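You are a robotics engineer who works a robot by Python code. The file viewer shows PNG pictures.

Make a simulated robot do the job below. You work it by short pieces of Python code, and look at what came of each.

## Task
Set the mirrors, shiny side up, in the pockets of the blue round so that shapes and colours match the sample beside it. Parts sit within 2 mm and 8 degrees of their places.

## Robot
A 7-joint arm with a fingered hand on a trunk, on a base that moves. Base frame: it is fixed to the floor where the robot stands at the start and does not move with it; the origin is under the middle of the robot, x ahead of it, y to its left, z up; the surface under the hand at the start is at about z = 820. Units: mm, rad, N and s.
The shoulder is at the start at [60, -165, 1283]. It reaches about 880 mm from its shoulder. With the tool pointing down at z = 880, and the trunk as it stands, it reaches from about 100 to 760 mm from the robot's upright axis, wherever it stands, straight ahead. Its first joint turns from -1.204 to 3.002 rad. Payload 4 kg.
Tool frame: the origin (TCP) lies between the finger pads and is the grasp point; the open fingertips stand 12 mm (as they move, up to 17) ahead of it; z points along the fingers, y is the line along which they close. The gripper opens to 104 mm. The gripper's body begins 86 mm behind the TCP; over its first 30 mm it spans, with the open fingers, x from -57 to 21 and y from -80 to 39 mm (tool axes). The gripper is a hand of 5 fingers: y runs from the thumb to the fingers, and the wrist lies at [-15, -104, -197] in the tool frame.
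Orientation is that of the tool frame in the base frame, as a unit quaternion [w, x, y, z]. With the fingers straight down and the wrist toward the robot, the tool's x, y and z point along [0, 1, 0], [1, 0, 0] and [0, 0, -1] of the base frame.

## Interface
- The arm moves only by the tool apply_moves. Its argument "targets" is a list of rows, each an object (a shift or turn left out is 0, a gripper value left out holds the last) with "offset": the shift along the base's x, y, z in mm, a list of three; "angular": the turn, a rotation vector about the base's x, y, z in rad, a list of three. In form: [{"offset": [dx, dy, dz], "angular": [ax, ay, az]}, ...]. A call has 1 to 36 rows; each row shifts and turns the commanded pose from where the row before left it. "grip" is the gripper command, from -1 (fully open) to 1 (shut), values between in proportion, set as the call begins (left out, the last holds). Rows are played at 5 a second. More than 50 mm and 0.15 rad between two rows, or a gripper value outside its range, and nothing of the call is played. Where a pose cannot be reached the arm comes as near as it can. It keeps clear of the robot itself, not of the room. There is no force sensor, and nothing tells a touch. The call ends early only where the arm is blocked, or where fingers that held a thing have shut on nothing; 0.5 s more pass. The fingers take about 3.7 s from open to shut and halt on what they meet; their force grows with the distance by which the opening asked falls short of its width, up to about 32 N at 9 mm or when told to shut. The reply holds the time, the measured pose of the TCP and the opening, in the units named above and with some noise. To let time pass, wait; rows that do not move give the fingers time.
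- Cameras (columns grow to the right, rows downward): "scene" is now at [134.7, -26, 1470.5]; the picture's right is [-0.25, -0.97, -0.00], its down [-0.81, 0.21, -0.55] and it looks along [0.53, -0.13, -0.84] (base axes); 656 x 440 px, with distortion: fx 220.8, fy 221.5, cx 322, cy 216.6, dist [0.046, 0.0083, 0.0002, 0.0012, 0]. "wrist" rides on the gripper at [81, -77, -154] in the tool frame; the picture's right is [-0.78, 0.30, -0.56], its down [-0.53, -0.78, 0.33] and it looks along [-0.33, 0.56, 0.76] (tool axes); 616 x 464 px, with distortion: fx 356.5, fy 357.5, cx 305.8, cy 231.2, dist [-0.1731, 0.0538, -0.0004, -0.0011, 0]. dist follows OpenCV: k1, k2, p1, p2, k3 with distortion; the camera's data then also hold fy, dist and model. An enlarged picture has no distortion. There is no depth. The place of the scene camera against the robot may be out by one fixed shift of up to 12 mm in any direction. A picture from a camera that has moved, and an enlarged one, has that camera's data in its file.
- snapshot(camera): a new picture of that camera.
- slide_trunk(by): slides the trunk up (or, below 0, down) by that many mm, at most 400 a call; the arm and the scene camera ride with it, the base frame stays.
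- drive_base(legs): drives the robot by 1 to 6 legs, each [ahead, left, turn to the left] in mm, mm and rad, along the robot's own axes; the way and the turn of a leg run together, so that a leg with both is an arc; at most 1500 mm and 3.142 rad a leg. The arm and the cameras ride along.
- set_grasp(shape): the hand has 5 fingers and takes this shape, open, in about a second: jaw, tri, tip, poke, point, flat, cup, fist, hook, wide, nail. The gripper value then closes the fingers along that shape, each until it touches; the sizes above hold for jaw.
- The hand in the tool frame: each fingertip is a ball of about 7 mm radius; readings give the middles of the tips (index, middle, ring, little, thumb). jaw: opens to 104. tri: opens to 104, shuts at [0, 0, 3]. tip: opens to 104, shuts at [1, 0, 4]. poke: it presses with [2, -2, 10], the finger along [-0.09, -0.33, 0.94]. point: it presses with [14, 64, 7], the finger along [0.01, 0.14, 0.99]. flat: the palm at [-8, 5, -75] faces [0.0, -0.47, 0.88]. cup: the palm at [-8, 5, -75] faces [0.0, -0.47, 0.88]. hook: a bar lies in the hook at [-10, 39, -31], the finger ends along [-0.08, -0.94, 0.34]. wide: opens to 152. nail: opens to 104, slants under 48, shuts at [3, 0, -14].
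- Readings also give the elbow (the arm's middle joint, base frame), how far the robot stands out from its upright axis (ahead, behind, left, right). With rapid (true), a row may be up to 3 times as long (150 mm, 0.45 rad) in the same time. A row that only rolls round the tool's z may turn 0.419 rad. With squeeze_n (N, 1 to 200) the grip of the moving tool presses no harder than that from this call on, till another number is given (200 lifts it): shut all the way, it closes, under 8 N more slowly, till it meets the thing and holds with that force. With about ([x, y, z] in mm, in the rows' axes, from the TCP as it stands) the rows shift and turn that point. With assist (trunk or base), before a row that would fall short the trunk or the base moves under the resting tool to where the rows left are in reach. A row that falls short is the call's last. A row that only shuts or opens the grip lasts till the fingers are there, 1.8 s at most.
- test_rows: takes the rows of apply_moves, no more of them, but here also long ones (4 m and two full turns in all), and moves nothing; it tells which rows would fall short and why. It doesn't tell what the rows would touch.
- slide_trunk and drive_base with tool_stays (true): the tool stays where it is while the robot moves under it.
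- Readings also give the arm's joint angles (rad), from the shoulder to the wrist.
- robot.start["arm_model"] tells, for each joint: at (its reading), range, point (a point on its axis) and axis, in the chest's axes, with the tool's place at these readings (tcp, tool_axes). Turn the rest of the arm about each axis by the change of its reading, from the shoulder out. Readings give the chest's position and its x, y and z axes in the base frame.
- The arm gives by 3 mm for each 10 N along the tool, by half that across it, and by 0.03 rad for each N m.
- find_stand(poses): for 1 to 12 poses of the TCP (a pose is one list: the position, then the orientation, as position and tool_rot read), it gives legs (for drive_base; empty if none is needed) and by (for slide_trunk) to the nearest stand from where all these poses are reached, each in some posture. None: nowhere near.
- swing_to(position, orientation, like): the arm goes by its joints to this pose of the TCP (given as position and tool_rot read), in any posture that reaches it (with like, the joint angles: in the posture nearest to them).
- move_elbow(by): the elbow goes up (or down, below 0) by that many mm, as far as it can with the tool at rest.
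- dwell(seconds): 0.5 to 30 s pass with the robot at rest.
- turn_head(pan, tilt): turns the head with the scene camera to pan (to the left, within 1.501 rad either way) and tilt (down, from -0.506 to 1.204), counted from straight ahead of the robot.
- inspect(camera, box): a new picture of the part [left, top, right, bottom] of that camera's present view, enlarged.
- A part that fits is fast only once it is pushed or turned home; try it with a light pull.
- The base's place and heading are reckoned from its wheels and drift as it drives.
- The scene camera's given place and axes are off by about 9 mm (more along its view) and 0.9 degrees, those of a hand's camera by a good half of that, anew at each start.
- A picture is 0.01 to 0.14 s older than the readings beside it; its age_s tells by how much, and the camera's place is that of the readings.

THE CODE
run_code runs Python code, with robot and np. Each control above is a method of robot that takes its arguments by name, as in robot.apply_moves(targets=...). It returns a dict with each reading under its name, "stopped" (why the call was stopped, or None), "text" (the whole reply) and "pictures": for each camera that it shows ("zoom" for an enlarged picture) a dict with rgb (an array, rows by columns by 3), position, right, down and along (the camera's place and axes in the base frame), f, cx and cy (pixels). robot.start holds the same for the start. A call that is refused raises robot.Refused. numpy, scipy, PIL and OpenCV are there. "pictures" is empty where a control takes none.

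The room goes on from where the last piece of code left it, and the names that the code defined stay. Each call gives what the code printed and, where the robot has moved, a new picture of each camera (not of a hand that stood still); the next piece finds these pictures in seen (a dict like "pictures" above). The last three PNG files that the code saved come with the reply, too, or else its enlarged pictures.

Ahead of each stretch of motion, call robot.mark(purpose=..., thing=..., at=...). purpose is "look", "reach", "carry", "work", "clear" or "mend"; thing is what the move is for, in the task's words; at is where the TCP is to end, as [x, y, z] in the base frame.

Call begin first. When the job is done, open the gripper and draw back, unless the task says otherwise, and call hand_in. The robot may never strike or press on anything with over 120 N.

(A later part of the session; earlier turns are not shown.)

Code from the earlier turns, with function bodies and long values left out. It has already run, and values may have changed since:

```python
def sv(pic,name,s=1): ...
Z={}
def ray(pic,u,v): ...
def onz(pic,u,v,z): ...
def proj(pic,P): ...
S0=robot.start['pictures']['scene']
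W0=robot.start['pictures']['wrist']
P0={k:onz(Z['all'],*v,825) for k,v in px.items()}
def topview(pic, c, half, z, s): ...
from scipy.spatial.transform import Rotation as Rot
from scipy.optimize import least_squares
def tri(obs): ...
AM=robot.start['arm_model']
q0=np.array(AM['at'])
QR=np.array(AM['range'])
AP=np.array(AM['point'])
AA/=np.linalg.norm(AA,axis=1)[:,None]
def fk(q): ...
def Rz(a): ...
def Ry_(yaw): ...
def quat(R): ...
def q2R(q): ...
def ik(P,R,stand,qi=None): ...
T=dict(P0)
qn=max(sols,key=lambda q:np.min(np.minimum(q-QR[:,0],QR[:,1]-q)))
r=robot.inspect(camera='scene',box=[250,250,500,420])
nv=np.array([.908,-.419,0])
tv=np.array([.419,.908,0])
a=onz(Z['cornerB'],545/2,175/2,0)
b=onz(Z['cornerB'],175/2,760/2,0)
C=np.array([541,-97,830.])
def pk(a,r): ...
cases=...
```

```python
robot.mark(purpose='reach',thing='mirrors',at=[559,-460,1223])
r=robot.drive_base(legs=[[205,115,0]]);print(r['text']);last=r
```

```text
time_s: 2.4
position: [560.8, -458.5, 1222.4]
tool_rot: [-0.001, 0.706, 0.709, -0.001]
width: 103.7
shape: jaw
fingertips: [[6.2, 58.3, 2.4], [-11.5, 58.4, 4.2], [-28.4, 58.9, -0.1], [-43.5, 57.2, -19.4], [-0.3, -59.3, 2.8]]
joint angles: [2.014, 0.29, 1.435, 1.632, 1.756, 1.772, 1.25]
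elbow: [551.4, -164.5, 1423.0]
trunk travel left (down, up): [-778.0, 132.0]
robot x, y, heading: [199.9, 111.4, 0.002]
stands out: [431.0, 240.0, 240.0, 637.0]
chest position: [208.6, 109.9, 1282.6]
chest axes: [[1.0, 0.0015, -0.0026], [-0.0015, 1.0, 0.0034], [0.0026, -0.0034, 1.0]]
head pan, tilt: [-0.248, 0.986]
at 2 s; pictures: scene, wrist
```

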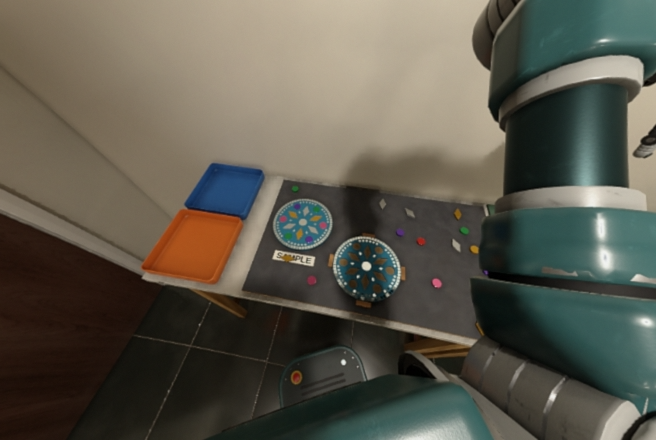

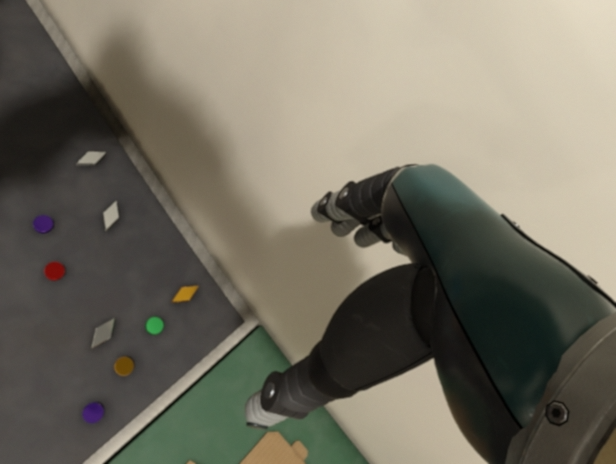

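```python
def zoom(cam,P,half,base=None):
    base=base or cur[cam]
    u,v=proj(base,P);H,W=base['rgb'].shape[:2]
    dep=(np.asarray(P)-base['position'])@base['along']
    h=half*base['f']/dep;w=h*W/H
    h=min(h,H/2);w=min(w,W/2)
    u=np.clip(u,w,W-w);v=np.clip(v,h,H-h)
    return robot.inspect(camera=cam,box=[int(round(u-w)),int(round(v-h)),int(round(u+w)),int(round(v+h))])['pictures']['zoom']
cur={}
def refresh():
    global last
    for c in ['scene','wrist']:
        r=robot.snapshot(camera=c);cur[c]=r['pictures'][c]
    return r
r=refresh();print(r['text'],cur['scene']['position'],cur['wrist']['position'])
Z['r1']=zoom('scene',C,115);sv(Z['r1'],'a.png',2)
Z['r1a']=zoom('scene',pk(140,55),35);sv(Z['r1a'],'b.png',2)
Z['g1']=zoom('scene',T['gold1'],25);sv(Z['g1'],'c.png',2)
```

```text
taken [ 340.4   89.6 1470.4] [ 483.7 -378.9 1376.9]
at 2 s; pictures: a.png, b.png, c.png
```

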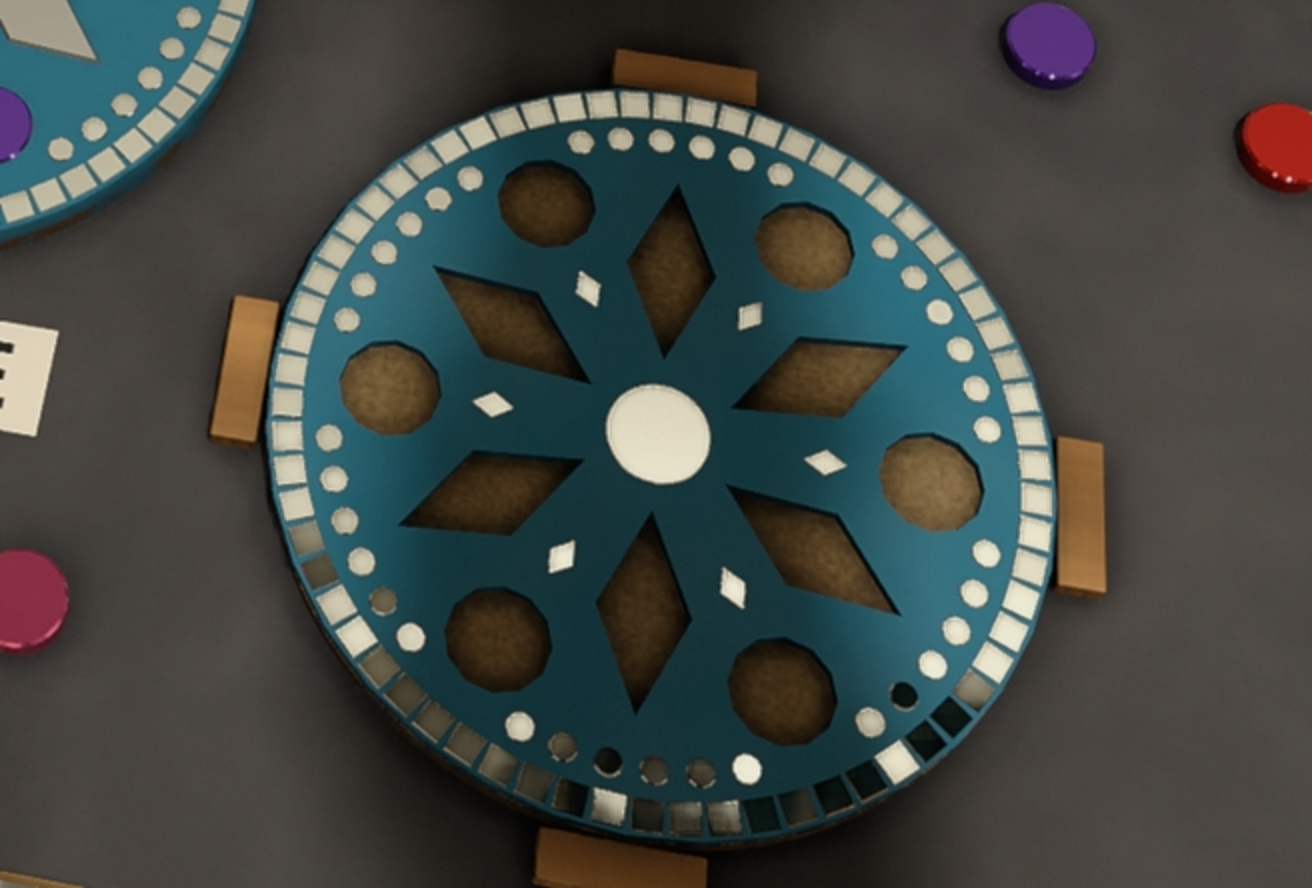

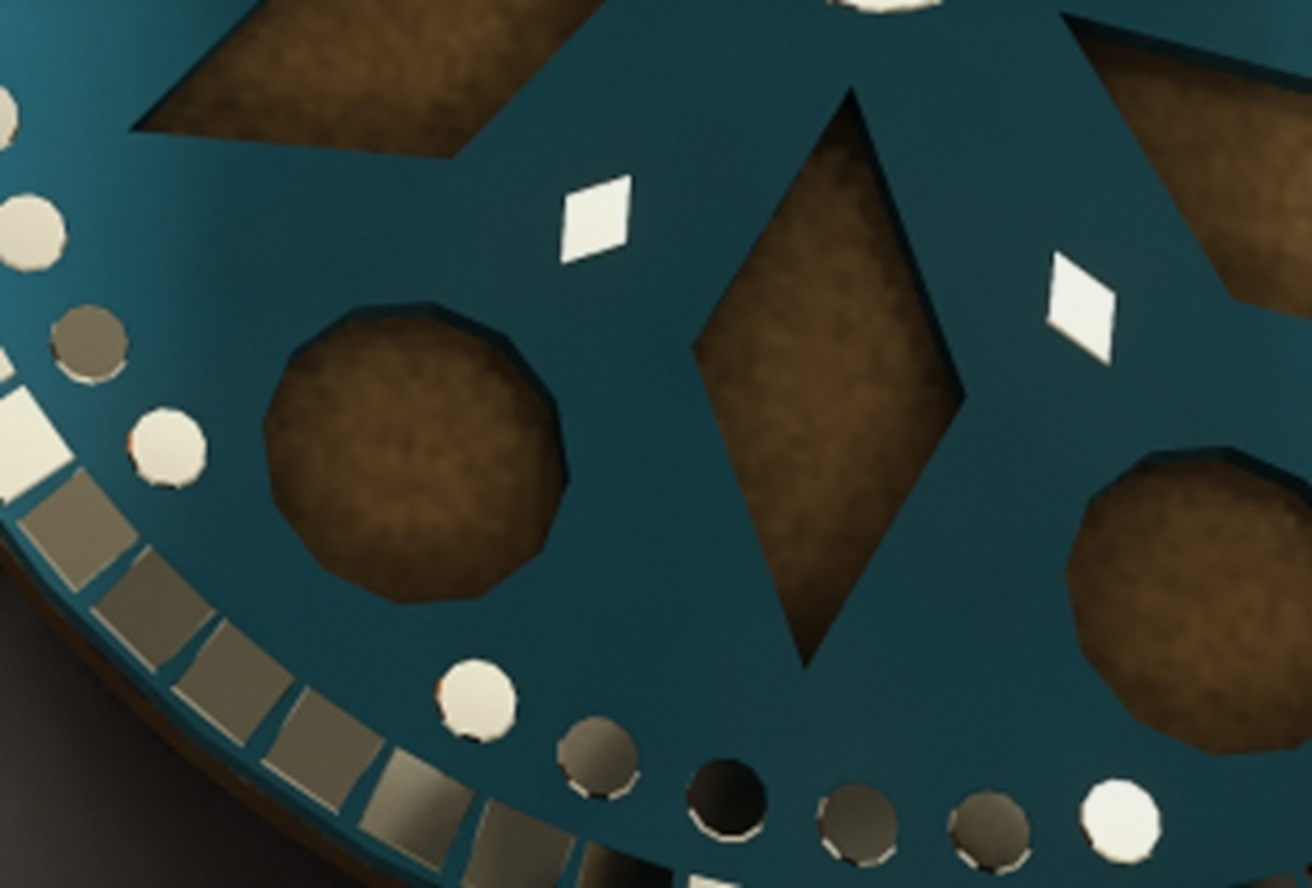

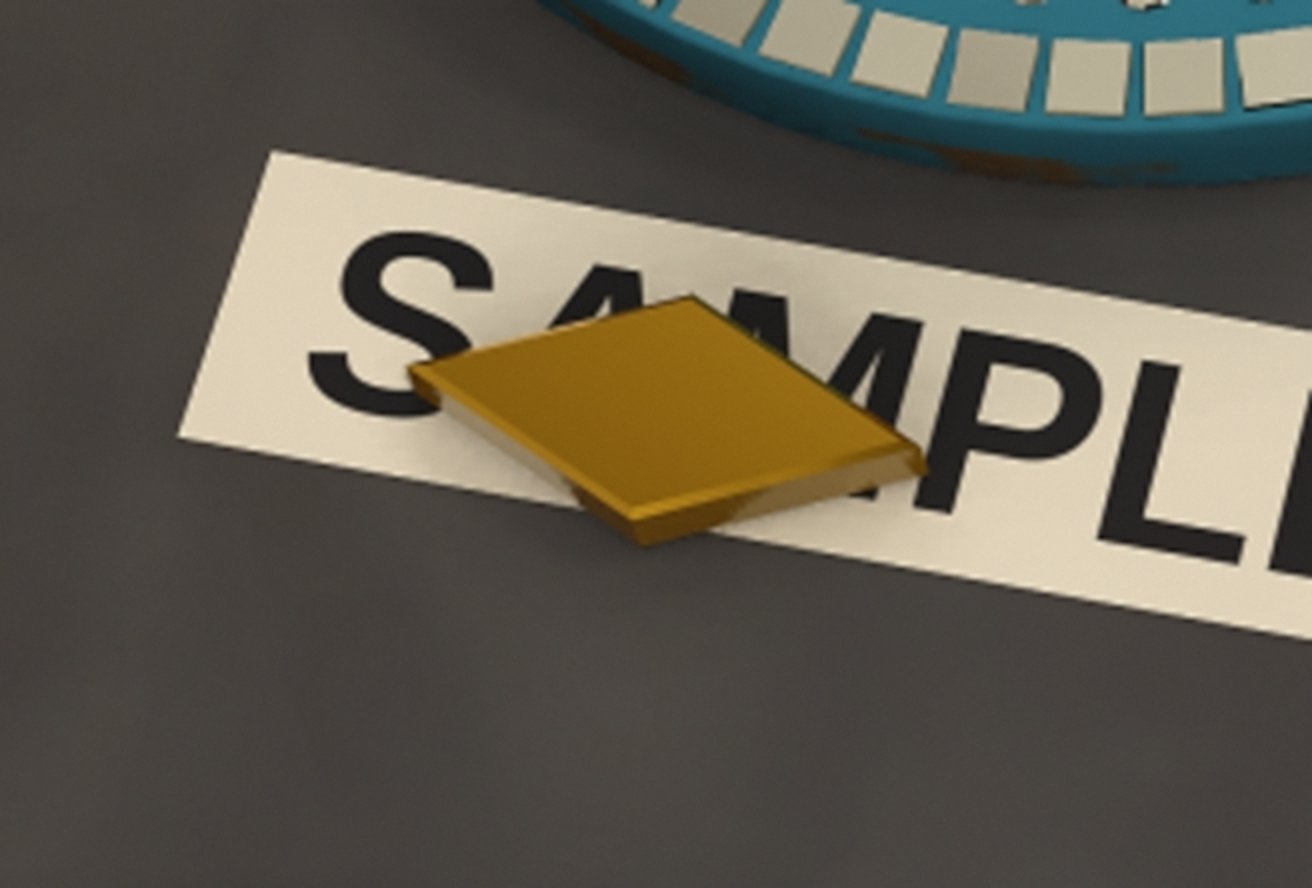

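```python
def pts(pic,L,z,s=2): return np.array([onz(pic,(u+.5)/s-.5,(v+.5)/s-.5,z) for u,v in L])
a=pts(Z['r1a'],[(851,86),(965,397),(805,668),(693,347)],830);print('pocket',np.linalg.norm(a[0]-a[2]),np.linalg.norm(a[1]-a[3]))
a=pts(Z['r1a'],[(262,428),(570,478),(432,302),(402,604)],830);print('pocket circ',np.linalg.norm(a[0]-a[1]),np.linalg.norm(a[2]-a[3]))
a=pts(Z['g1'],[(407,368),(694,293),(921,447),(634,520)],826);print('mirror',np.linalg.norm(a[0]-a[2]),np.linalg.norm(a[1]-a[3]))
for h in [3,4,5,6,7]: print(h,proj(Z['g1'],a[3]-[0,0,h])*2)
a=pts(Z['r1'],[(1002,40),(1096,50)],826);print('disc',np.linalg.norm(a[0]-a[1]))
ZS1={k:zoom('scene',T[k],30) for k in P0 if k not in('gold3','purp2')}
ZW1={k:zoom('wrist',T[k],40) for k in ['silv1','silv2','silv3','purp1','purp2','red','gold2','green2','goldc']}
Z['s1']=zoom('scene',[741,58,830],115)
rd1=last
stand=(205.7,115.3,0.0,0)
qs=np.array(last['joint angles'])
for tgt,yw in [((448,-275,950),40),((448,-275,1000),20),((447,-435,980),20)]:
    q,e,el=ik(np.array(tgt,float),Ry_(np.radians(yw)),stand,qn);print(tgt,q.round(2),e,el.round())
    for s in np.linspace(0,1,9):
        p,R,pp=fk(qs+(q-qs)*s);c=np.array(last['chest position']);p=p+c;pp=pp+c
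        print('  ',p.round(),'n=%.0f'%(p@nv),'wrist',pp[5].round(),'elbow',pp[3].round(),R[:,2].round(2))
```

```text
pocket 52.07759305294688 23.760487833629863
pocket circ 26.840419201515257 26.666050929327508
mirror 49.45600896444158 22.94783882751363
3 [637.36844094 532.3578856 ]
4 [638.83750379 536.4235612 ]
5 [640.30298267 540.47931807]
6 [641.76489069 544.52519247]
7 [643.22324089 548.56122047]
disc 26.251342394286965
(448, -275, 950) [-0.7   0.53  0.95  2.15  1.46 -1.53 -0.95] 0.010449558874638921 [  92. -238. 1058.]
   [ 558. -457. 1228.] n=698 wrist [ 453. -471. 1425.] elbow [ 554. -166. 1424.] [ 0.   -0.01 -1.  ]
   [ 437. -553. 1166.] n=628 wrist [ 456. -467. 1372.] elbow [ 580. -176. 1321.] [-0.53 -0.42 -0.73]
   [ 322. -612. 1225.] n=549 wrist [ 450. -460. 1329.] elbow [ 571. -186. 1217.] [-0.78 -0.62 -0.03]
   [ 304. -617. 1352.] n=534 wrist [ 440. -449. 1296.] elbow [ 529. -195. 1122.] [-0.46 -0.57  0.68]
   [ 399. -572. 1443.] n=602 wrist [ 432. -435. 1269.] elbow [ 458. -204. 1048.] [ 0.25 -0.35  0.9 ]
   [ 542. -493. 1417.] n=699 wrist [ 425. -418. 1242.] elbow [ 368. -213. 1002.] [ 0.85 -0.1   0.51]
   [ 631. -404. 1274.] n=742 wrist [ 416. -399. 1213.] elbow [ 270. -222.  989.] [ 0.98  0.06 -0.21]
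   [ 598. -326. 1086.] n=679 wrist [ 402. -377. 1181.] elbow [ 175. -230. 1009.] [ 0.6   0.09 -0.8 ]
   [ 448. -275.  950.] n=522 wrist [ 378. -354. 1148.] elbow [  92. -238. 1058.] [ 0.  0. -1.]
(448, -275, 1000) [-0.69  0.48  1.09  2.32  1.36 -1.54 -0.55] 0.01932645569309403 [  87. -225. 1051.]
   [ 558. -457. 1228.] n=698 wrist [ 453. -471. 1425.] elbow [ 554. -166. 1424.] [ 0.   -0.01 -1.  ]
   [ 432. -544. 1157.] n=620 wrist [ 452. -465. 1366.] elbow [ 581. -174. 1321.] [-0.54 -0.37 -0.75]
   [ 305. -594. 1209.] n=526 wrist [ 439. -454. 1320.] elbow [ 573. -182. 1216.] [-0.84 -0.54 -0.08]
   [ 267. -595. 1336.] n=492 wrist [ 421. -440. 1288.] elbow [ 531. -190. 1121.] [-0.58 -0.49  0.64]
   [ 345. -550. 1441.] n=544 wrist [ 404. -422. 1267.] elbow [ 460. -197. 1045.] [ 0.1  -0.29  0.95]
   [ 485. -475. 1439.] n=639 wrist [ 391. -402. 1250.] elbow [ 370. -205.  998.] [ 0.77 -0.06  0.63]
   [ 587. -392. 1318.] n=697 wrist [ 380. -378. 1234.] elbow [ 270. -212.  983.] [ 0.99  0.1  -0.08]
   [ 577. -321. 1139.] n=658 wrist [ 369. -352. 1217.] elbow [ 172. -219. 1002.] [ 0.65  0.11 -0.75]
   [ 448. -275. 1000.] n=522 wrist [ 355. -325. 1198.] elbow [  87. -225. 1052.] [ 0.  0. -1.]
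(447, -435, 980) [-0.63  0.7   1.16  1.74  1.46 -1.55 -0.93] 0.006598203240260639 [ 125. -283. 1078.]
   [ 558. -457. 1228.] n=698 wrist [ 453. -471. 1425.] elbow [ 554. -166. 1424.] [ 0.   -0.01 -1.  ]
   [ 447. -561. 1158.] n=641 wrist [ 462. -479. 1365.] elbow [ 577. -183. 1323.] [-0.52 -0.42 -0.75]
   [ 336. -635. 1199.] n=571 wrist [ 456. -485. 1314.] elbow [ 566. -199. 1222.] [-0.76 -0.65 -0.08]
   [ 306. -666. 1307.] n=557 wrist [ 439. -489. 1273.] elbow [ 524. -214. 1132.] [-0.46 -0.65  0.6 ]
   [ 380. -653. 1394.] n=618 wrist [ 419. -492. 1244.] elbow [ 455. -229. 1064.] [ 0.22 -0.49  0.84]
   [ 504. -607. 1384.] n=712 wrist [ 399. -493. 1223.] elbow [ 371. -244. 1023.] [ 0.83 -0.26  0.5 ]
   [ 590. -544. 1268.] n=764 wrist [ 381. -492. 1208.] elbow [ 281. -258. 1013.] [ 0.98 -0.07 -0.19]
   [ 572. -483. 1104.] n=722 wrist [ 367. -489. 1194.] elbow [ 196. -271. 1033.] [ 0.62  0.01 -0.78]
   [ 447. -435.  980.] n=588 wrist [ 354. -485. 1178.] elbow [ 125. -283. 1078.] [ 0. -0. -1.]
at 2 s; pictures: 053_zoom.png, 054_zoom.png, 055_zoom.png
```

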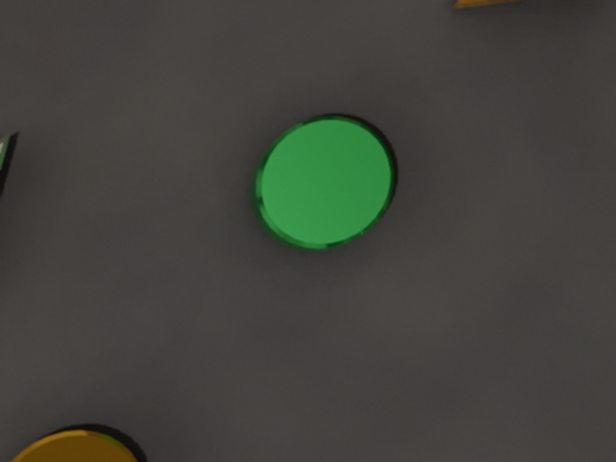

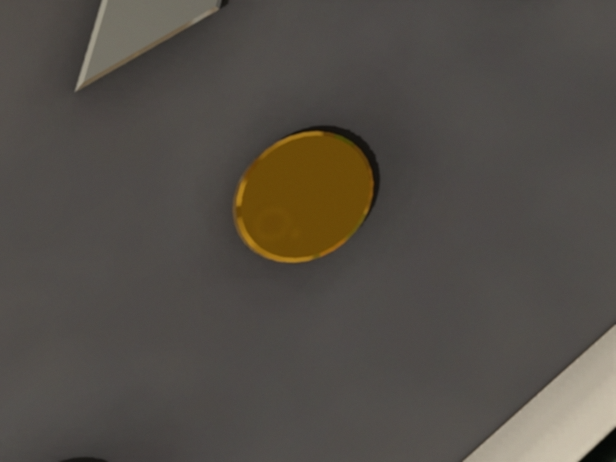

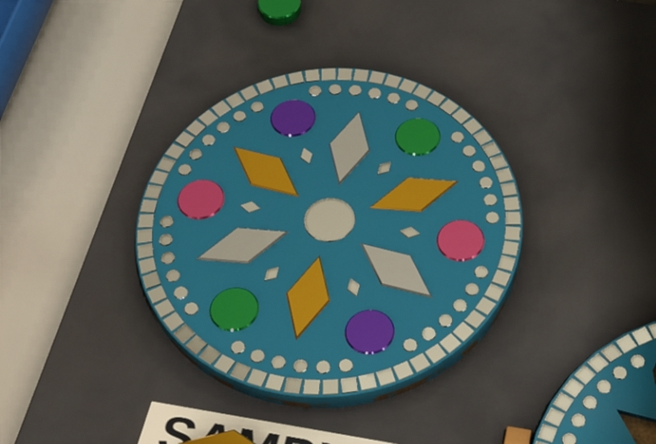

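```python
from scipy.optimize import minimize
cch=np.array(last['chest position'])
def path(qa,qb,n=11):
    o=[fk(qa+(qb-qa)*s) for s in np.linspace(0,1,n)]
    P=np.array([x[0] for x in o])+cch;Rs=[x[1] for x in o];E=np.array([x[2][3] for x in o])+cch
    d=P[-1]-P[0];s=np.clip((P-P[0])@d/(d@d+1e-9),0,1);dev=np.linalg.norm(P-P[0]-s[:,None]*d,axis=1)
    L=np.linalg.norm(np.diff(P,axis=0),axis=1).sum();A=sum(np.arccos(np.clip((np.trace(Rs[i].T@Rs[i+1])-1)/2,-1,1)) for i in range(n-1))
    return P,Rs,E,dev.max(),L,A
G=np.array([448,-275,880.]);RG=Ry_(np.radians(20))
def cost(q):
    P,Rs,E,dev,L,A=path(qs,q,9)
    A2=np.arccos(np.clip((np.trace(Rs[-1].T@RG)-1)/2,-1,1))
    return L+np.linalg.norm(P[-1]-G)+100*(A+A2)+60*A2+10*max(0,dev-160)+10*max(0,(P@nv).max()-720)+10*max(0,960-P[:,2].min())+5*max(0,970-E[:,2].min())+5*max(0,E[-1,1]+140)
B=QR+np.array([.25,-.25]);B[5,1]=-0.55;B[4]=[-1.3,1.5];B[6]=[-1.6,1.6]
res=[]
for qi in [[0,.5,0,1.7,.5,-.8,0],[.3,.8,-.3,1.5,0,-.6,1],[0,.6,.5,1.5,1.2,-.6,1],[.5,1,-.8,1.6,1,-.6,1.2]]:
    s=minimize(cost,qi,bounds=B,method='SLSQP',options=dict(maxiter=60));P,Rs,E,dev,L,A=path(qs,s.x)
    print(round(s.fun),s.x.round(2),P[-1].round(),Rs[-1][:,2].round(2),Rs[-1][:,1].round(2),'dev',round(dev),'L',round(L),'A',round(A,2),'n',(P@nv).max().round(),E[-1].round());res.append(s)
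s=min(res,key=lambda s:s.fun);P,Rs,E,dev,L,A=path(qs,s.x)
for p,R,e in zip(P,Rs,E):print(p.round(),R[:,2].round(2),R[:,1].round(2),e.round())
print(robot.test_rows(targets=[{'offset':[-110,183,-330],'angular':[0,0,0.35]}])['text'])
```

```text
863 [ 2.72  0.6   2.32  2.21  1.05 -0.55  1.25] [ 396. -431. 1032.] [-0.67 -0.36 -0.65] [ 0.72 -0.51 -0.46] dev 59 L 331 A 1.26 n 698.0 [ 390. -255. 1526.]
863 [ 2.72  0.6   2.32  2.21  1.05 -0.55  1.25] [ 396. -431. 1032.] [-0.67 -0.36 -0.65] [ 0.72 -0.51 -0.46] dev 59 L 331 A 1.26 n 698.0 [ 390. -255. 1526.]
1554 [ 0.59  0.21  2.18  1.22  1.5  -1.36 -0.13] [ 477. -536.  964.] [ 0.8  -0.15  0.58] [-0.11 -0.99 -0.11] dev 162 L 470 A 3.71 n 721.0 [ 439. -140. 1004.]
863 [ 2.72  0.6   2.32  2.21  1.05 -0.55  1.25] [ 396. -431. 1032.] [-0.67 -0.36 -0.65] [ 0.72 -0.51 -0.46] dev 59 L 331 A 1.26 n 698.0 [ 390. -255. 1526.]
[ 558. -457. 1228.] [ 0.   -0.01 -1.  ] [1. 0. 0.] [ 554. -166. 1424.]
[ 526. -483. 1194.] [-0.05 -0.03 -1.  ] [ 0.99 -0.16 -0.04] [ 541. -176. 1440.]
[ 492. -497. 1158.] [-0.12 -0.04 -0.99] [ 0.95 -0.3  -0.11] [ 526. -186. 1456.]
[ 460. -501. 1122.] [-0.21 -0.03 -0.98] [ 0.9  -0.4  -0.18] [ 511. -196. 1469.]
[ 431. -495. 1089.] [-0.31 -0.02 -0.95] [ 0.84 -0.47 -0.26] [ 495. -205. 1482.]
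[ 407. -484. 1061.] [-0.41 -0.02 -0.91] [ 0.79 -0.51 -0.34] [ 479. -214. 1493.]
[ 390. -470. 1039.] [-0.5  -0.03 -0.87] [ 0.74 -0.53 -0.41] [ 461. -223. 1503.]
[ 380. -456. 1025.] [-0.58 -0.08 -0.81] [ 0.71 -0.53 -0.46] [ 444. -231. 1511.]
[ 377. -445. 1019.] [-0.64 -0.14 -0.76] [ 0.7  -0.52 -0.49] [ 426. -239. 1517.]
[ 383. -436. 1022.] [-0.67 -0.24 -0.7 ] [ 0.7  -0.52 -0.49] [ 408. -247. 1522.]
[ 396. -431. 1032.] [-0.67 -0.36 -0.65] [ 0.72 -0.51 -0.46] [ 390. -255. 1526.]
every row is in reach
fingertips at the last pose, as now bent (base frame): [[502.0, -249.0, 890.0], [508.0, -265.0, 889.0], [514.0, -281.0, 893.0], [518.0, -296.0, 912.0], [394.0, -296.0, 892.0]]
at 2 s; pictures: scene, wrist
```

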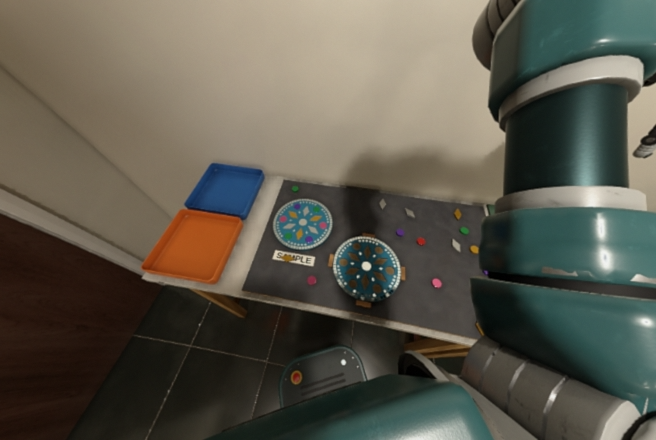

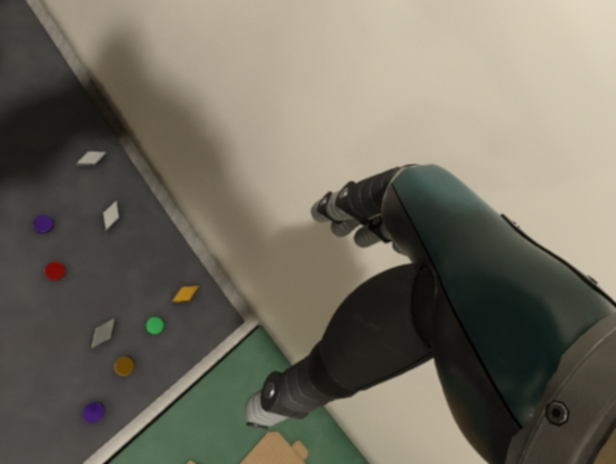

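```python
def rotm(a,t):
    K=np.array([[0,-a[2],a[1]],[a[2],0,-a[0]],[-a[1],a[0],0]]);return np.eye(3)+np.sin(t)*K+(1-np.cos(t))*K@K
TA=np.array(AM['tool_axes']).T;TC=np.array(AM['tcp'])
def fk(q):
    R=np.eye(3);t=np.zeros(3);pts=[]
    for i in range(7):
        pts.append(R@AP[i]+t);Ri=rotm(AA[i],q[i]-q0[i]);t=R@(AP[i]-Ri@AP[i])+t;R=R@Ri
    return R@TC+t,R@TA,np.array(pts)
def ikq3(P,R,q3,qi):
    def f(q):
        p,r,_=fk(q);return np.r_[p+cch-P,300*Rot.from_matrix(r@R.T).as_rotvec(),50*(q[2]-q3)]
    s=least_squares(f,qi,bounds=(QR[:,0],QR[:,1]));return s.x,np.linalg.norm(s.fun)
out=[]
for G,yw,q3 in [((448,-275,930),20,0.3),((448,-275,930),20,-0.3),((448,-275,930),60,0.0),((448,-275,930),-20,0.0),((447,-435,930),20,0.0)]:
    qB,e=ikq3(np.array(G,float),Ry_(np.radians(yw)),q3,qn)
    def cost(q):
        c=0
        for a,b in[(qs,q),(q,qB)]:
            P,Rs,E,dev,L,A=path(a,b,7)
            c+=L+100*A+40*np.abs(a-b).max()+10*max(0,dev-150)+10*max(0,(P@nv).max()-720)+10*max(0,929-P[:,2].min())+5*max(0,950-E[:,2].min())
        return c
    best=None
    for qi in [[0.2,.4,.8,1.6,2.3,1,1.2],[0.5,.4,1.2,1.6,1.5,0,1],(qs+qB)/2]:
        s=minimize(cost,qi,bounds=QR+np.array([.2,-.2]),method='SLSQP',options=dict(maxiter=50))
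        if best is None or s.fun<best.fun:best=s
    print(G,yw,q3,round(e,1),round(best.fun),best.x.round(2),qB.round(2));out.append((best,qB))
    for a,b in[(qs,best.x),(best.x,qB)]:
        P,Rs,E,dev,L,A=path(a,b);print('   ',P[-1].round(),Rs[-1][:,2].round(2),'dev',round(dev),'L',round(L),'A',round(A,2),'n',(P@nv).max().round(),E[-1].round())
```

```text
(448, -275, 930) 20 0.3 28.8 1478 [-0.18 -0.2   0.55  1.8   1.21  0.93  0.71] [-1.06  0.64  0.87  2.22  1.36 -0.98 -0.58]
    [ 534. -373. 1000.] [ 0.58 -0.67  0.46] dev 107 L 360 A 3.49 n 698.0 [224.   6. 950.]
    [ 450. -273.  926.] [-0. -0. -1.] dev 47 L 270 A 3.15 n 685.0 [  43. -265. 1142.]
(448, -275, 930) 20 -0.3 58.3 1527 [-0.18 -0.2   0.55  1.79  1.2   0.94  0.7 ] [-1.05  0.65  0.84  2.22  1.34 -0.96 -0.56]
    [ 534. -372.  998.] [ 0.59 -0.67  0.46] dev 107 L 362 A 3.5 n 698.0 [224.   6. 950.]
    [ 453. -271.  921.] [-0.   -0.01 -1.  ] dev 49 L 273 A 3.14 n 686.0 [  45. -268. 1143.]
(448, -275, 930) 60 0.0 41.0 1608 [-0.17 -0.2   1.21  1.88  2.2  -0.33 -0.18] [-0.83  0.77  0.8   2.01  1.65 -1.42 -1.26]
    [ 476. -451. 1027.] [ 0.9  -0.24  0.36] dev 150 L 384 A 3.85 n 701.0 [215.  -2. 950.]
    [ 453. -273.  925.] [-0.01  0.   -1.  ] dev 119 L 356 A 3.13 n 658.0 [ 104. -299. 1115.]
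(448, -275, 930) -20 0.0 37.2 1479 [-0.18 -0.2   0.58  1.62  0.83  1.04  0.91] [-1.11  0.6   0.72  2.43  0.58 -0.95  0.54]
    [ 534. -349.  983.] [ 0.65 -0.55  0.52] dev 107 L 387 A 3.65 n 698.0 [223.   6. 950.]
    [ 451. -270.  924.] [ 0.   -0.01 -1.  ] dev 51 L 262 A 2.59 n 675.0 [  28. -254. 1148.]
(447, -435, 930) 20 0.0 49.8 1388 [-0.19 -0.2   1.11  1.85  2.06 -0.22  0.03] [-1.06  0.86  0.98  1.66  1.78 -1.04 -1.03]
    [ 503. -445.  986.] [ 0.9  -0.27  0.33] dev 149 L 408 A 3.79 n 703.0 [210.  -1. 951.]
    [ 451. -435.  923.] [-0.  0. -1.] dev 19 L 127 A 2.83 n 654.0 [  89. -320. 1172.]
at 2 s; pictures: none, as the robot has not moved
```

```python
out=[]
for G,yw in [((448,-275,940),20),((448,-275,940),0),((448,-275,940),40)]:
    qB,e,el=ik(np.array(G,float),Ry_(np.radians(yw)),stand,np.array([-.6,.5,.8,2.1,1.3,-1.3,-.5]))
    def cost(q):
        c=0
        for a,b in[(qs,q),(q,qB)]:
            P,Rs,E,dev,L,A=path(a,b,9)
            c+=L+100*A+40*np.abs(a-b).max()+10*max(0,dev-150)+10*max(0,(P@nv).max()-720)+10*max(0,939-P[:,2].min())+5*max(0,950-E[:,2].min())
        return c
    best=None;B=QR+np.array([.2,-.2]);B[1,0]=0.2
    for qi in [[-0.18,0.2,0.55,1.8,1.21,0.93,0.71],[0.2,.4,.8,1.6,2.3,1,1.2],[-0.3,.3,1.2,1.6,1.5,0,1]]:
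        s=minimize(cost,qi,bounds=B,method='SLSQP',options=dict(maxiter=50))
        if best is None or s.fun<best.fun:best=s
    print(G,yw,round(e,1),round(best.fun),best.x.round(2),qB.round(2));out.append((best,qB))
    for a,b in[(qs,best.x),(best.x,qB)]:
        P,Rs,E,dev,L,A=path(a,b);print('   ',P[-1].round(),Rs[-1][:,2].round(2),'dev',round(dev),'L',round(L),'A',round(A,2),'n',(P@nv).max().round(),E[-1].round())
        if yw==20: print(P.round())
```

```text
(448, -275, 940) 20 0.0 1648 [-0.36  0.2   0.48  1.56  1.16  1.27  1.  ] [-0.66  0.37  0.97  2.24  1.24 -1.46 -0.7 ]
    [ 470. -441. 1024.] [ 0.58 -0.46  0.68] dev 132 L 381 A 3.61 n 698.0 [ 165. -128.  967.]
[[ 558. -457. 1228.]
 [ 515. -477. 1189.]
 [ 473. -494. 1170.]
 [ 440. -507. 1167.]
 [ 420. -516. 1174.]
 [ 416. -519. 1182.]
 [ 427. -517. 1183.]
 [ 446. -508. 1170.]
 [ 465. -493. 1138.]
 [ 476. -470. 1088.]
 [ 470. -441. 1024.]]
    [ 448. -275.  940.] [ 0.  0. -1.] dev 139 L 397 A 3.07 n 721.0 [  84. -190. 1031.]
[[ 470. -441. 1024.]
 [ 510. -457. 1025.]
 [ 546. -460. 1022.]
 [ 576. -450. 1016.]
 [ 596. -430. 1005.]
 [ 603. -402.  992.]
 [ 597. -372.  977.]
 [ 577. -341.  963.]
 [ 544. -313.  950.]
 [ 500. -290.  942.]
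 [ 448. -275.  940.]]
(448, -275, 940) 0 0.0 1591 [ 0.16  0.23  1.64  1.28  1.98 -0.96 -0.23] [-0.64  0.25  0.96  2.35  0.99 -1.42 -0.4 ]
    [ 460. -580. 1034.] [ 0.9  -0.06  0.44] dev 144 L 441 A 3.97 n 720.0 [ 317. -150.  962.]
    [ 448. -275.  940.] [ 0.  0. -1.] dev 74 L 368 A 2.35 n 671.0 [  81. -152. 1016.]
(448, -275, 940) 40 0.0 1691 [-0.05  0.25  1.27  1.44  2.08 -0.34  0.19] [-0.69  0.52  0.93  2.13  1.44 -1.52 -0.97]
    [ 489. -618. 1048.] [ 0.84 -0.28  0.47] dev 119 L 417 A 3.7 n 719.0 [ 257. -154.  959.]
    [ 448. -275.  940.] [ 0.  0. -1.] dev 123 L 468 A 3.07 n 719.0 [  92. -234. 1055.]
at 2 s; pictures: none, as the robot has not moved
```

```python
qB=out[0][1]
qA=np.array([0.08,0.27,1.42,1.42,2.0,-0.62,0.0])
for a,b in[(qs,qA),(qA,qB)]:
    P,Rs,E,dev,L,A=path(a,b);print('dev',round(dev),'L',round(L),'A',round(A,2),'n',(P@nv).max().round())
    for p,R,e in zip(P,Rs,E): print(p.round(),'wr',(p+R@[-15,-104,-197]).round(),'cam',(p+R@[81,-77,-154]).round(),'el',e.round())
for z in [820,900,1000]: print(z,onz(W0,302,453,z).round(),onz(W0,440,398,z).round())
```

```text
dev 123 L 440 A 3.88 n 716.0
[ 558. -457. 1228.] wr [ 454. -471. 1425.] cam [ 481. -375. 1382.] el [ 554. -166. 1424.]
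[ 535. -514. 1175.] wr [ 484. -472. 1389.] cam [ 495. -392. 1316.] el [ 575. -166. 1366.]
[ 502. -569. 1144.] wr [ 507. -474. 1346.] cam [ 492. -415. 1255.] el [ 586. -165. 1305.]
[ 471. -617. 1133.] wr [ 522. -475. 1298.] cam [ 475. -441. 1206.] el [ 584. -165. 1243.]
[ 448. -655. 1138.] wr [ 527. -476. 1246.] cam [ 451. -467. 1169.] el [ 571. -165. 1183.]
[ 439. -680. 1150.] wr [ 521. -477. 1193.] cam [ 425. -490. 1146.] el [ 546. -164. 1126.]
[ 444. -691. 1161.] wr [ 505. -478. 1141.] cam [ 401. -508. 1132.] el [ 510. -164. 1075.]
[ 459. -689. 1164.] wr [ 478. -478. 1092.] cam [ 382. -520. 1123.] el [ 466. -163. 1032.]
[ 477. -672. 1154.] wr [ 441. -479. 1049.] cam [ 366. -523. 1114.] el [ 414. -163.  998.]
[ 491. -643. 1128.] wr [ 395. -479. 1012.] cam [ 351. -518. 1103.] el [ 356. -162.  974.]
[ 493. -605. 1089.] wr [ 341. -479.  985.] cam [ 330. -505. 1090.] el [ 295. -161.  963.]
dev 98 L 434 A 2.63 n 708.0
[ 493. -605. 1089.] wr [ 341. -479.  985.] cam [ 330. -505. 1090.] el [ 295. -161.  963.]
[ 515. -570. 1102.] wr [ 334. -476. 1010.] cam [ 346. -483. 1118.] el [ 272. -165.  962.]
[ 534. -532. 1103.] wr [ 331. -470. 1034.] cam [ 363. -455. 1137.] el [ 249. -168.  964.]
[ 549. -492. 1094.] wr [ 331. -461. 1056.] cam [ 378. -425. 1146.] el [ 227. -171.  967.]
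[ 556. -453. 1077.] wr [ 333. -449. 1075.] cam [ 391. -392. 1148.] el [ 204. -174.  972.]
[ 557. -414. 1055.] wr [ 337. -434. 1092.] cam [ 398. -360. 1144.] el [ 182. -177.  978.]
[ 548. -379. 1029.] wr [ 342. -416. 1106.] cam [ 399. -328. 1135.] el [ 161. -179.  986.]
[ 532. -347. 1003.] wr [ 347. -396. 1117.] cam [ 394. -298. 1123.] el [ 141. -182.  995.]
[ 509. -319.  978.] wr [ 351. -374. 1126.] cam [ 383. -271. 1112.] el [ 121. -185. 1006.]
[ 481. -295.  957.] wr [ 354. -350. 1132.] cam [ 367. -246. 1102.] el [ 102. -188. 1018.]
[ 448. -275.  940.] wr [ 355. -325. 1137.] cam [ 348. -225. 1094.] el [  84. -190. 1031.]
820 [ 296. -879.  820.] [  505. -1217.   820.]
900 [ 293. -823.  900.] [  472. -1114.   900.]
1000 [ 290. -755. 1000.] [ 431. -984. 1000.]
at 2 s; pictures: none, as the robot has not moved
```

```python
robot.mark(purpose='reach',thing='pink round mirror',at=[448,-275,940])
r=robot.set_grasp(shape='nail');print(r['fingertips'],r['width'])
p,R,_=fk(qA)
r=robot.swing_to(position=list(map(float,p+cch)),orientation=list(map(float,quat(R))),like=list(map(float,qA)));print(r['text']);last=r
if r['stopped'] is None and np.abs(np.array(r['joint angles'])-qA).max()<0.8:
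    r=robot.swing_to(position=[448,-275,940],orientation=list(map(float,quat(Ry_(np.radians(20))))),like=list(map(float,qB)));print(r['text']);last=r
```

```text
[[0.0, 58.2, 2.4], [-8.5, -4.4, -46.1], [-25.0, -6.4, -52.6], [-36.3, -9.0, -54.5], [-0.3, -59.3, 2.8]] 97.7
Traceback (most recent call last):
  File "code16", line 5, in <module>
    r=robot.swing_to(position=list(map(float,p+cch)),orientation=list(map(float,quat(R))),like=list(map(float,qA)));print(r['text']);last=r
Refused: it found no way there; nothing moved
at 4 s; pictures: scene, wrist
```

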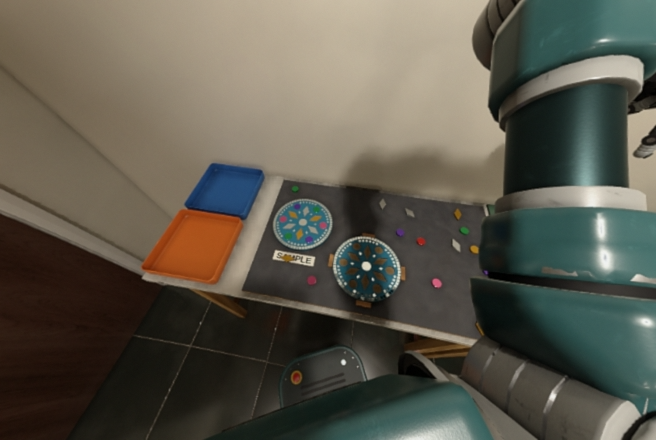

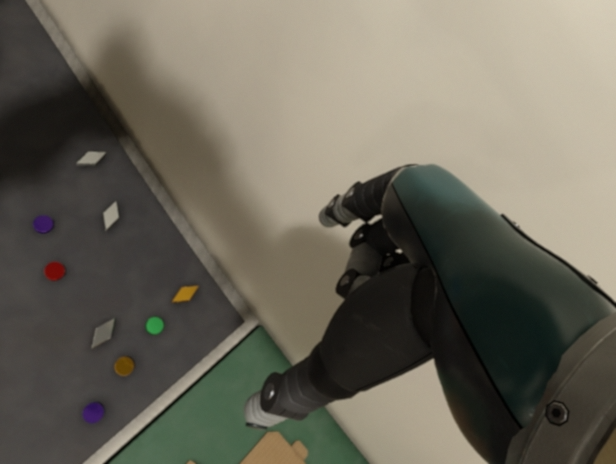

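```python
refresh()
Z['tipI0']=robot.inspect(camera='wrist',box=[290,170,400,253])['pictures']['zoom']
Z['tipT0']=robot.inspect(camera='wrist',box=[220,360,330,443])['pictures']['zoom']
sv(np.hstack([Z['tipI0']['rgb'],Z['tipT0']['rgb']]),'a.png')
def test(ways,p0=None,y0=None):
    p=np.array(last['position']);R=q2R(last['tool_rot']);rows=[]
    for P,yw in ways:
        R2=Ry_(np.radians(yw)) if np.isscalar(yw) else yw
        rows.append({'offset':list(map(float,np.array(P)-p)),'angular':list(map(float,Rot.from_matrix(R2@R.T).as_rotvec()))});p=np.array(P,float);R=R2
    return robot.test_rows(targets=rows)['text'].split('\nfingertips')[0]
for yw in [-40,0,40,90]:
    print(yw,test([((448,-275,900),yw),((448,-275,820),yw),((541,-97,850),yw),((543,72,820),yw),((628,130,820),yw),((898,55,820),yw)]))
```

```text
-40 would fall short: row 2, 3, 4, 5, 6 (row 2: joint 3, 5 at its end (1 is at the shoulder); short by 61.0 mm and 0.0 rad; another posture of the arm reaches the last pose; with assist the robot looks for a place from which the rows are in reach)
0 would fall short: row 3, 4, 5, 6 (row 3: joint 3, 5 at its end (1 is at the shoulder); short by 52.0 mm and 0.017 rad; another posture of the arm reaches the last pose; with assist the robot looks for a place from which the rows are in reach)
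40 would fall short: row 4, 5, 6 (row 4: joint 2, 3 at its end (1 is at the shoulder); short by 124.0 mm and 0.0 rad; another posture of the arm reaches the last pose; with assist the robot looks for a place from which the rows are in reach)
90 would fall short: row 4, 5, 6 (row 4: joint 2, 3 at its end (1 is at the shoulder); short by 90.0 mm and 0.0 rad; the last pose is in reach with the trunk moved by -150.0 mm; with assist the robot looks for a place from which the rows are in reach)
at 9 s; pictures: scene, wrist, a.png
```

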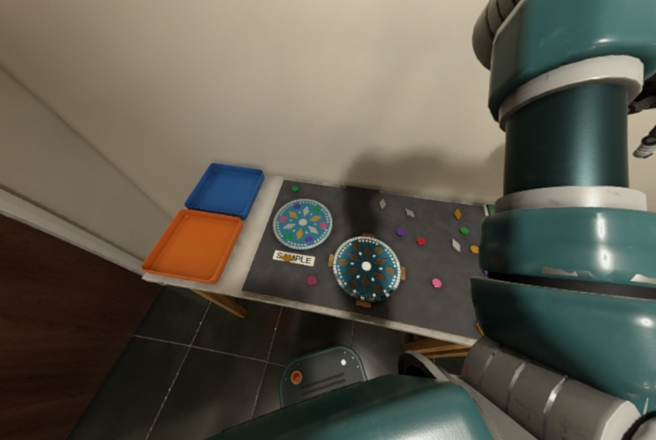

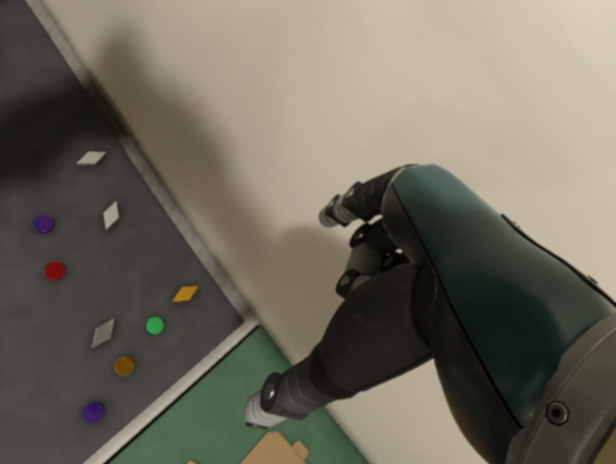

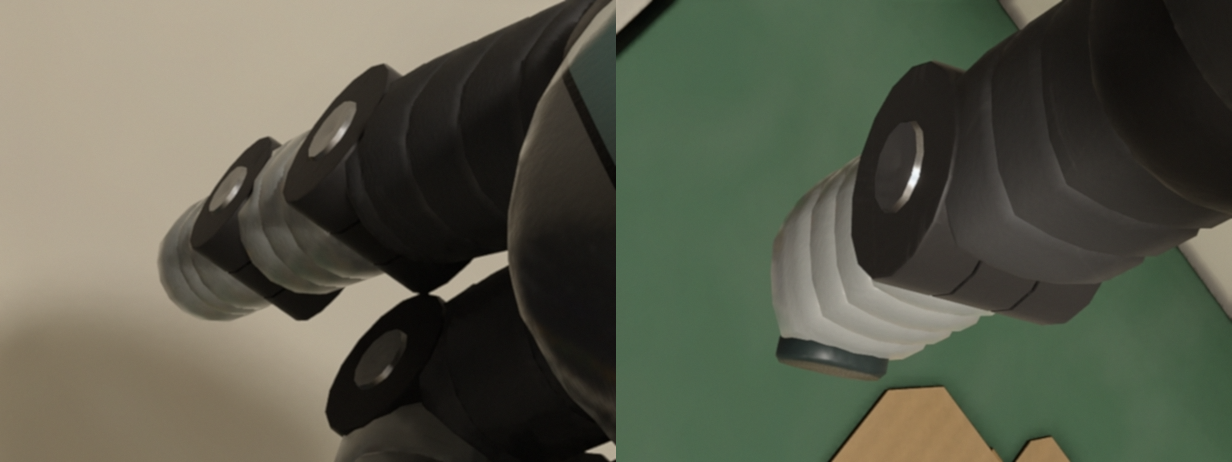

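```python
robot.mark(purpose='reach',thing='pink round mirror',at=[448,-275,940])
r=robot.apply_moves(targets=[{'offset':[-130*w,0,-70*w]} for w in [.1,.2,.2,.2,.2,.1]],grip=0.29);last=r;print(r['text'])
try:
    r=robot.swing_to(position=[448,-275,940],orientation=list(map(float,quat(Ry_(np.radians(20))))),like=list(map(float,qB)));print(r['text']);last=r
except robot.Refused as e: print(e)
```

```text
time_s: 12.3
position: [429.2, -458.9, 1152.9]
tool_rot: [-0.001, 0.706, 0.708, -0.001]
width: 36.9
shape: nail
fingertips: [[2.4, 26.0, -13.9], [-8.1, -3.6, -47.0], [-25.0, -6.8, -55.2], [-35.5, -7.4, -62.0], [1.3, -25.9, -14.8]]
joint angles: [2.128, 0.482, 1.484, 1.854, 1.611, 1.714, 0.81]
elbow: [512.5, -227.9, 1441.3]
joints allow a turn about the tool's z of: [1.92, -4.887]
trunk travel left (down, up): [-778.0, 132.0]
robot x, y, heading: [200.2, 111.5, 0.002]
stands out: [390.0, 240.0, 240.0, 642.0]
chest position: [207.4, 110.5, 1283.6]
chest axes: [[1.0, 0.0012, -0.0015], [-0.0012, 1.0, 0.0039], [0.0015, -0.0039, 1.0]]
head pan, tilt: [-0.248, 0.986]
time_s: 19.6
position: [449.3, -275.5, 940.1]
tool_rot: [-0.001, 0.574, 0.819, -0.001]
width: 36.9
shape: nail
fingertips: [[2.4, 26.0, -13.9], [-8.1, -3.6, -47.0], [-25.0, -6.8, -55.2], [-36.6, -7.7, -60.7], [1.3, -25.9, -14.8]]
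joint angles: [-0.681, 0.389, 0.962, 2.253, 1.237, -1.443, -0.681]
elbow: [80.4, -192.9, 1036.2]
trunk travel left (down, up): [-778.0, 132.0]
robot x, y, heading: [200.2, 111.5, 0.002]
stands out: [306.0, 240.0, 240.0, 495.0]
chest position: [203.0, 110.5, 1281.8]
chest axes: [[1.0, 0.0012, 0.0003], [-0.0012, 1.0, 0.0032], [-0.0003, -0.0032, 1.0]]
head pan, tilt: [-0.248, 0.986]
at 20 s; pictures: scene, wrist
```

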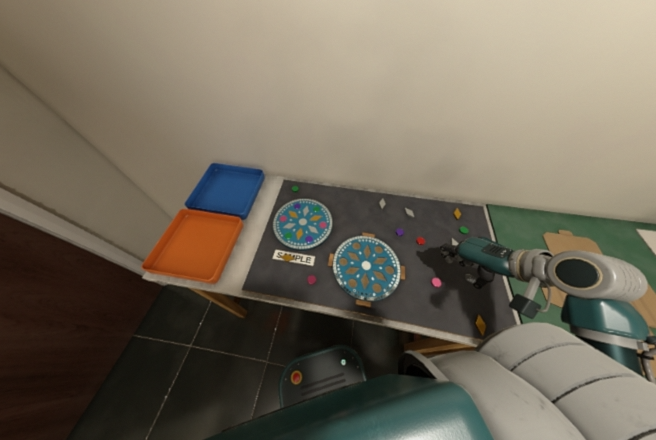

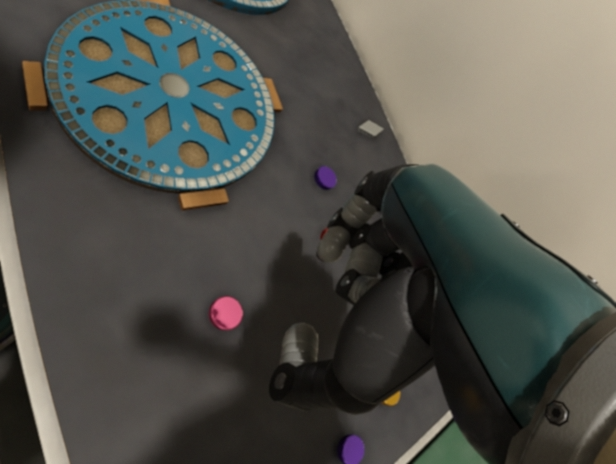

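```python
refresh();rd2=last
Z['r2w']=robot.inspect(camera='wrist',box=[20,0,286,200])['pictures']['zoom'];sv(Z['r2w'],'a.png',2)
Z['p2w']=robot.inspect(camera='wrist',box=[176,275,279,352])['pictures']['zoom']
Z['t2w']=robot.inspect(camera='wrist',box=[200,210,440,390])['pictures']['zoom']
sv(np.hstack([Z['p2w']['rgb'],Z['t2w']['rgb']]),'b.png')
Z['r2s']=zoom('scene',C,105)
Z['t2s']=zoom('scene',np.array(last['position'])+[0,0,20],55);sv(Z['t2s'],'c.png',2)
print({a:b for a,b in Z['r2w'].items() if a!='rgb'});print({a:b for a,b in Z['p2w'].items() if a!='rgb'});print({a:b for a,b in Z['t2w'].items() if a!='rgb'})
for rd,pic in[(robot.start,W0),(rd1,ZW1['red']),(rd2,Z['r2w'])]:
    R=q2R(rd['tool_rot']);print(R.T@(pic['position']-rd['position']),R.T@pic['along'],R.T@pic['right'])
for yw in [-40,0,40,90]:
    print(yw,test([((448,-275,900),yw),((448,-275,815),yw),((541,-97,820),yw),((543,72,815),yw),((628,130,815),yw),((898,55,815),yw)]))
```

```text
{'position': array([ 348.6, -225.1, 1093.3]), 'right': array([ 0.546 , -0.6268,  0.5559]), 'down': array([-0.5479, -0.7692, -0.329 ]), 'along': array([ 0.6338, -0.125 , -0.7633]), 'f': 701.2, 'cx': 651.4, 'cy': 523.3, 'age_s': 0.031}
{'position': array([ 348.6, -225.1, 1093.3]), 'right': array([ 0.546 , -0.6268,  0.5559]), 'down': array([-0.5479, -0.7692, -0.329 ]), 'along': array([ 0.6338, -0.125 , -0.7633]), 'f': 2010.6, 'cx': 765.6, 'cy': -247.5, 'age_s': 0.031}
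{'position': array([ 348.6, -225.1, 1093.3]), 'right': array([ 0.546 , -0.6268,  0.5559]), 'down': array([-0.5479, -0.7692, -0.329 ]), 'along': array([ 0.6338, -0.125 , -0.7633]), 'f': 864.5, 'cx': 269.4, 'cy': 52.9, 'age_s': 0.031}
[  80.80125618  -77.79024168 -154.70425107] [-0.33309391  0.55563614  0.76178498] [-0.77752515  0.29521699 -0.55522107]
[  79.92713404  -77.19822079 -154.28191064] [-0.3330541   0.55554855  0.7618306 ] [-0.77756135  0.2950372  -0.5552409 ]
[  81.80970058  -77.88658331 -152.94359428] [-0.33412734  0.55523832  0.76159284] [-0.77521008  0.29781731 -0.55711151]
-40 every row is in reach
0 every row is in reach
40 every row is in reach
90 would fall short: row 6 (row 6: the arm is stretched; short by 46.0 mm and 0.0 rad; the last pose is in reach with the trunk moved by -150.0 mm; with assist the robot looks for a place from which the rows are in reach)
at 20 s; pictures: scene, wrist, a.png, b.png, c.png
```

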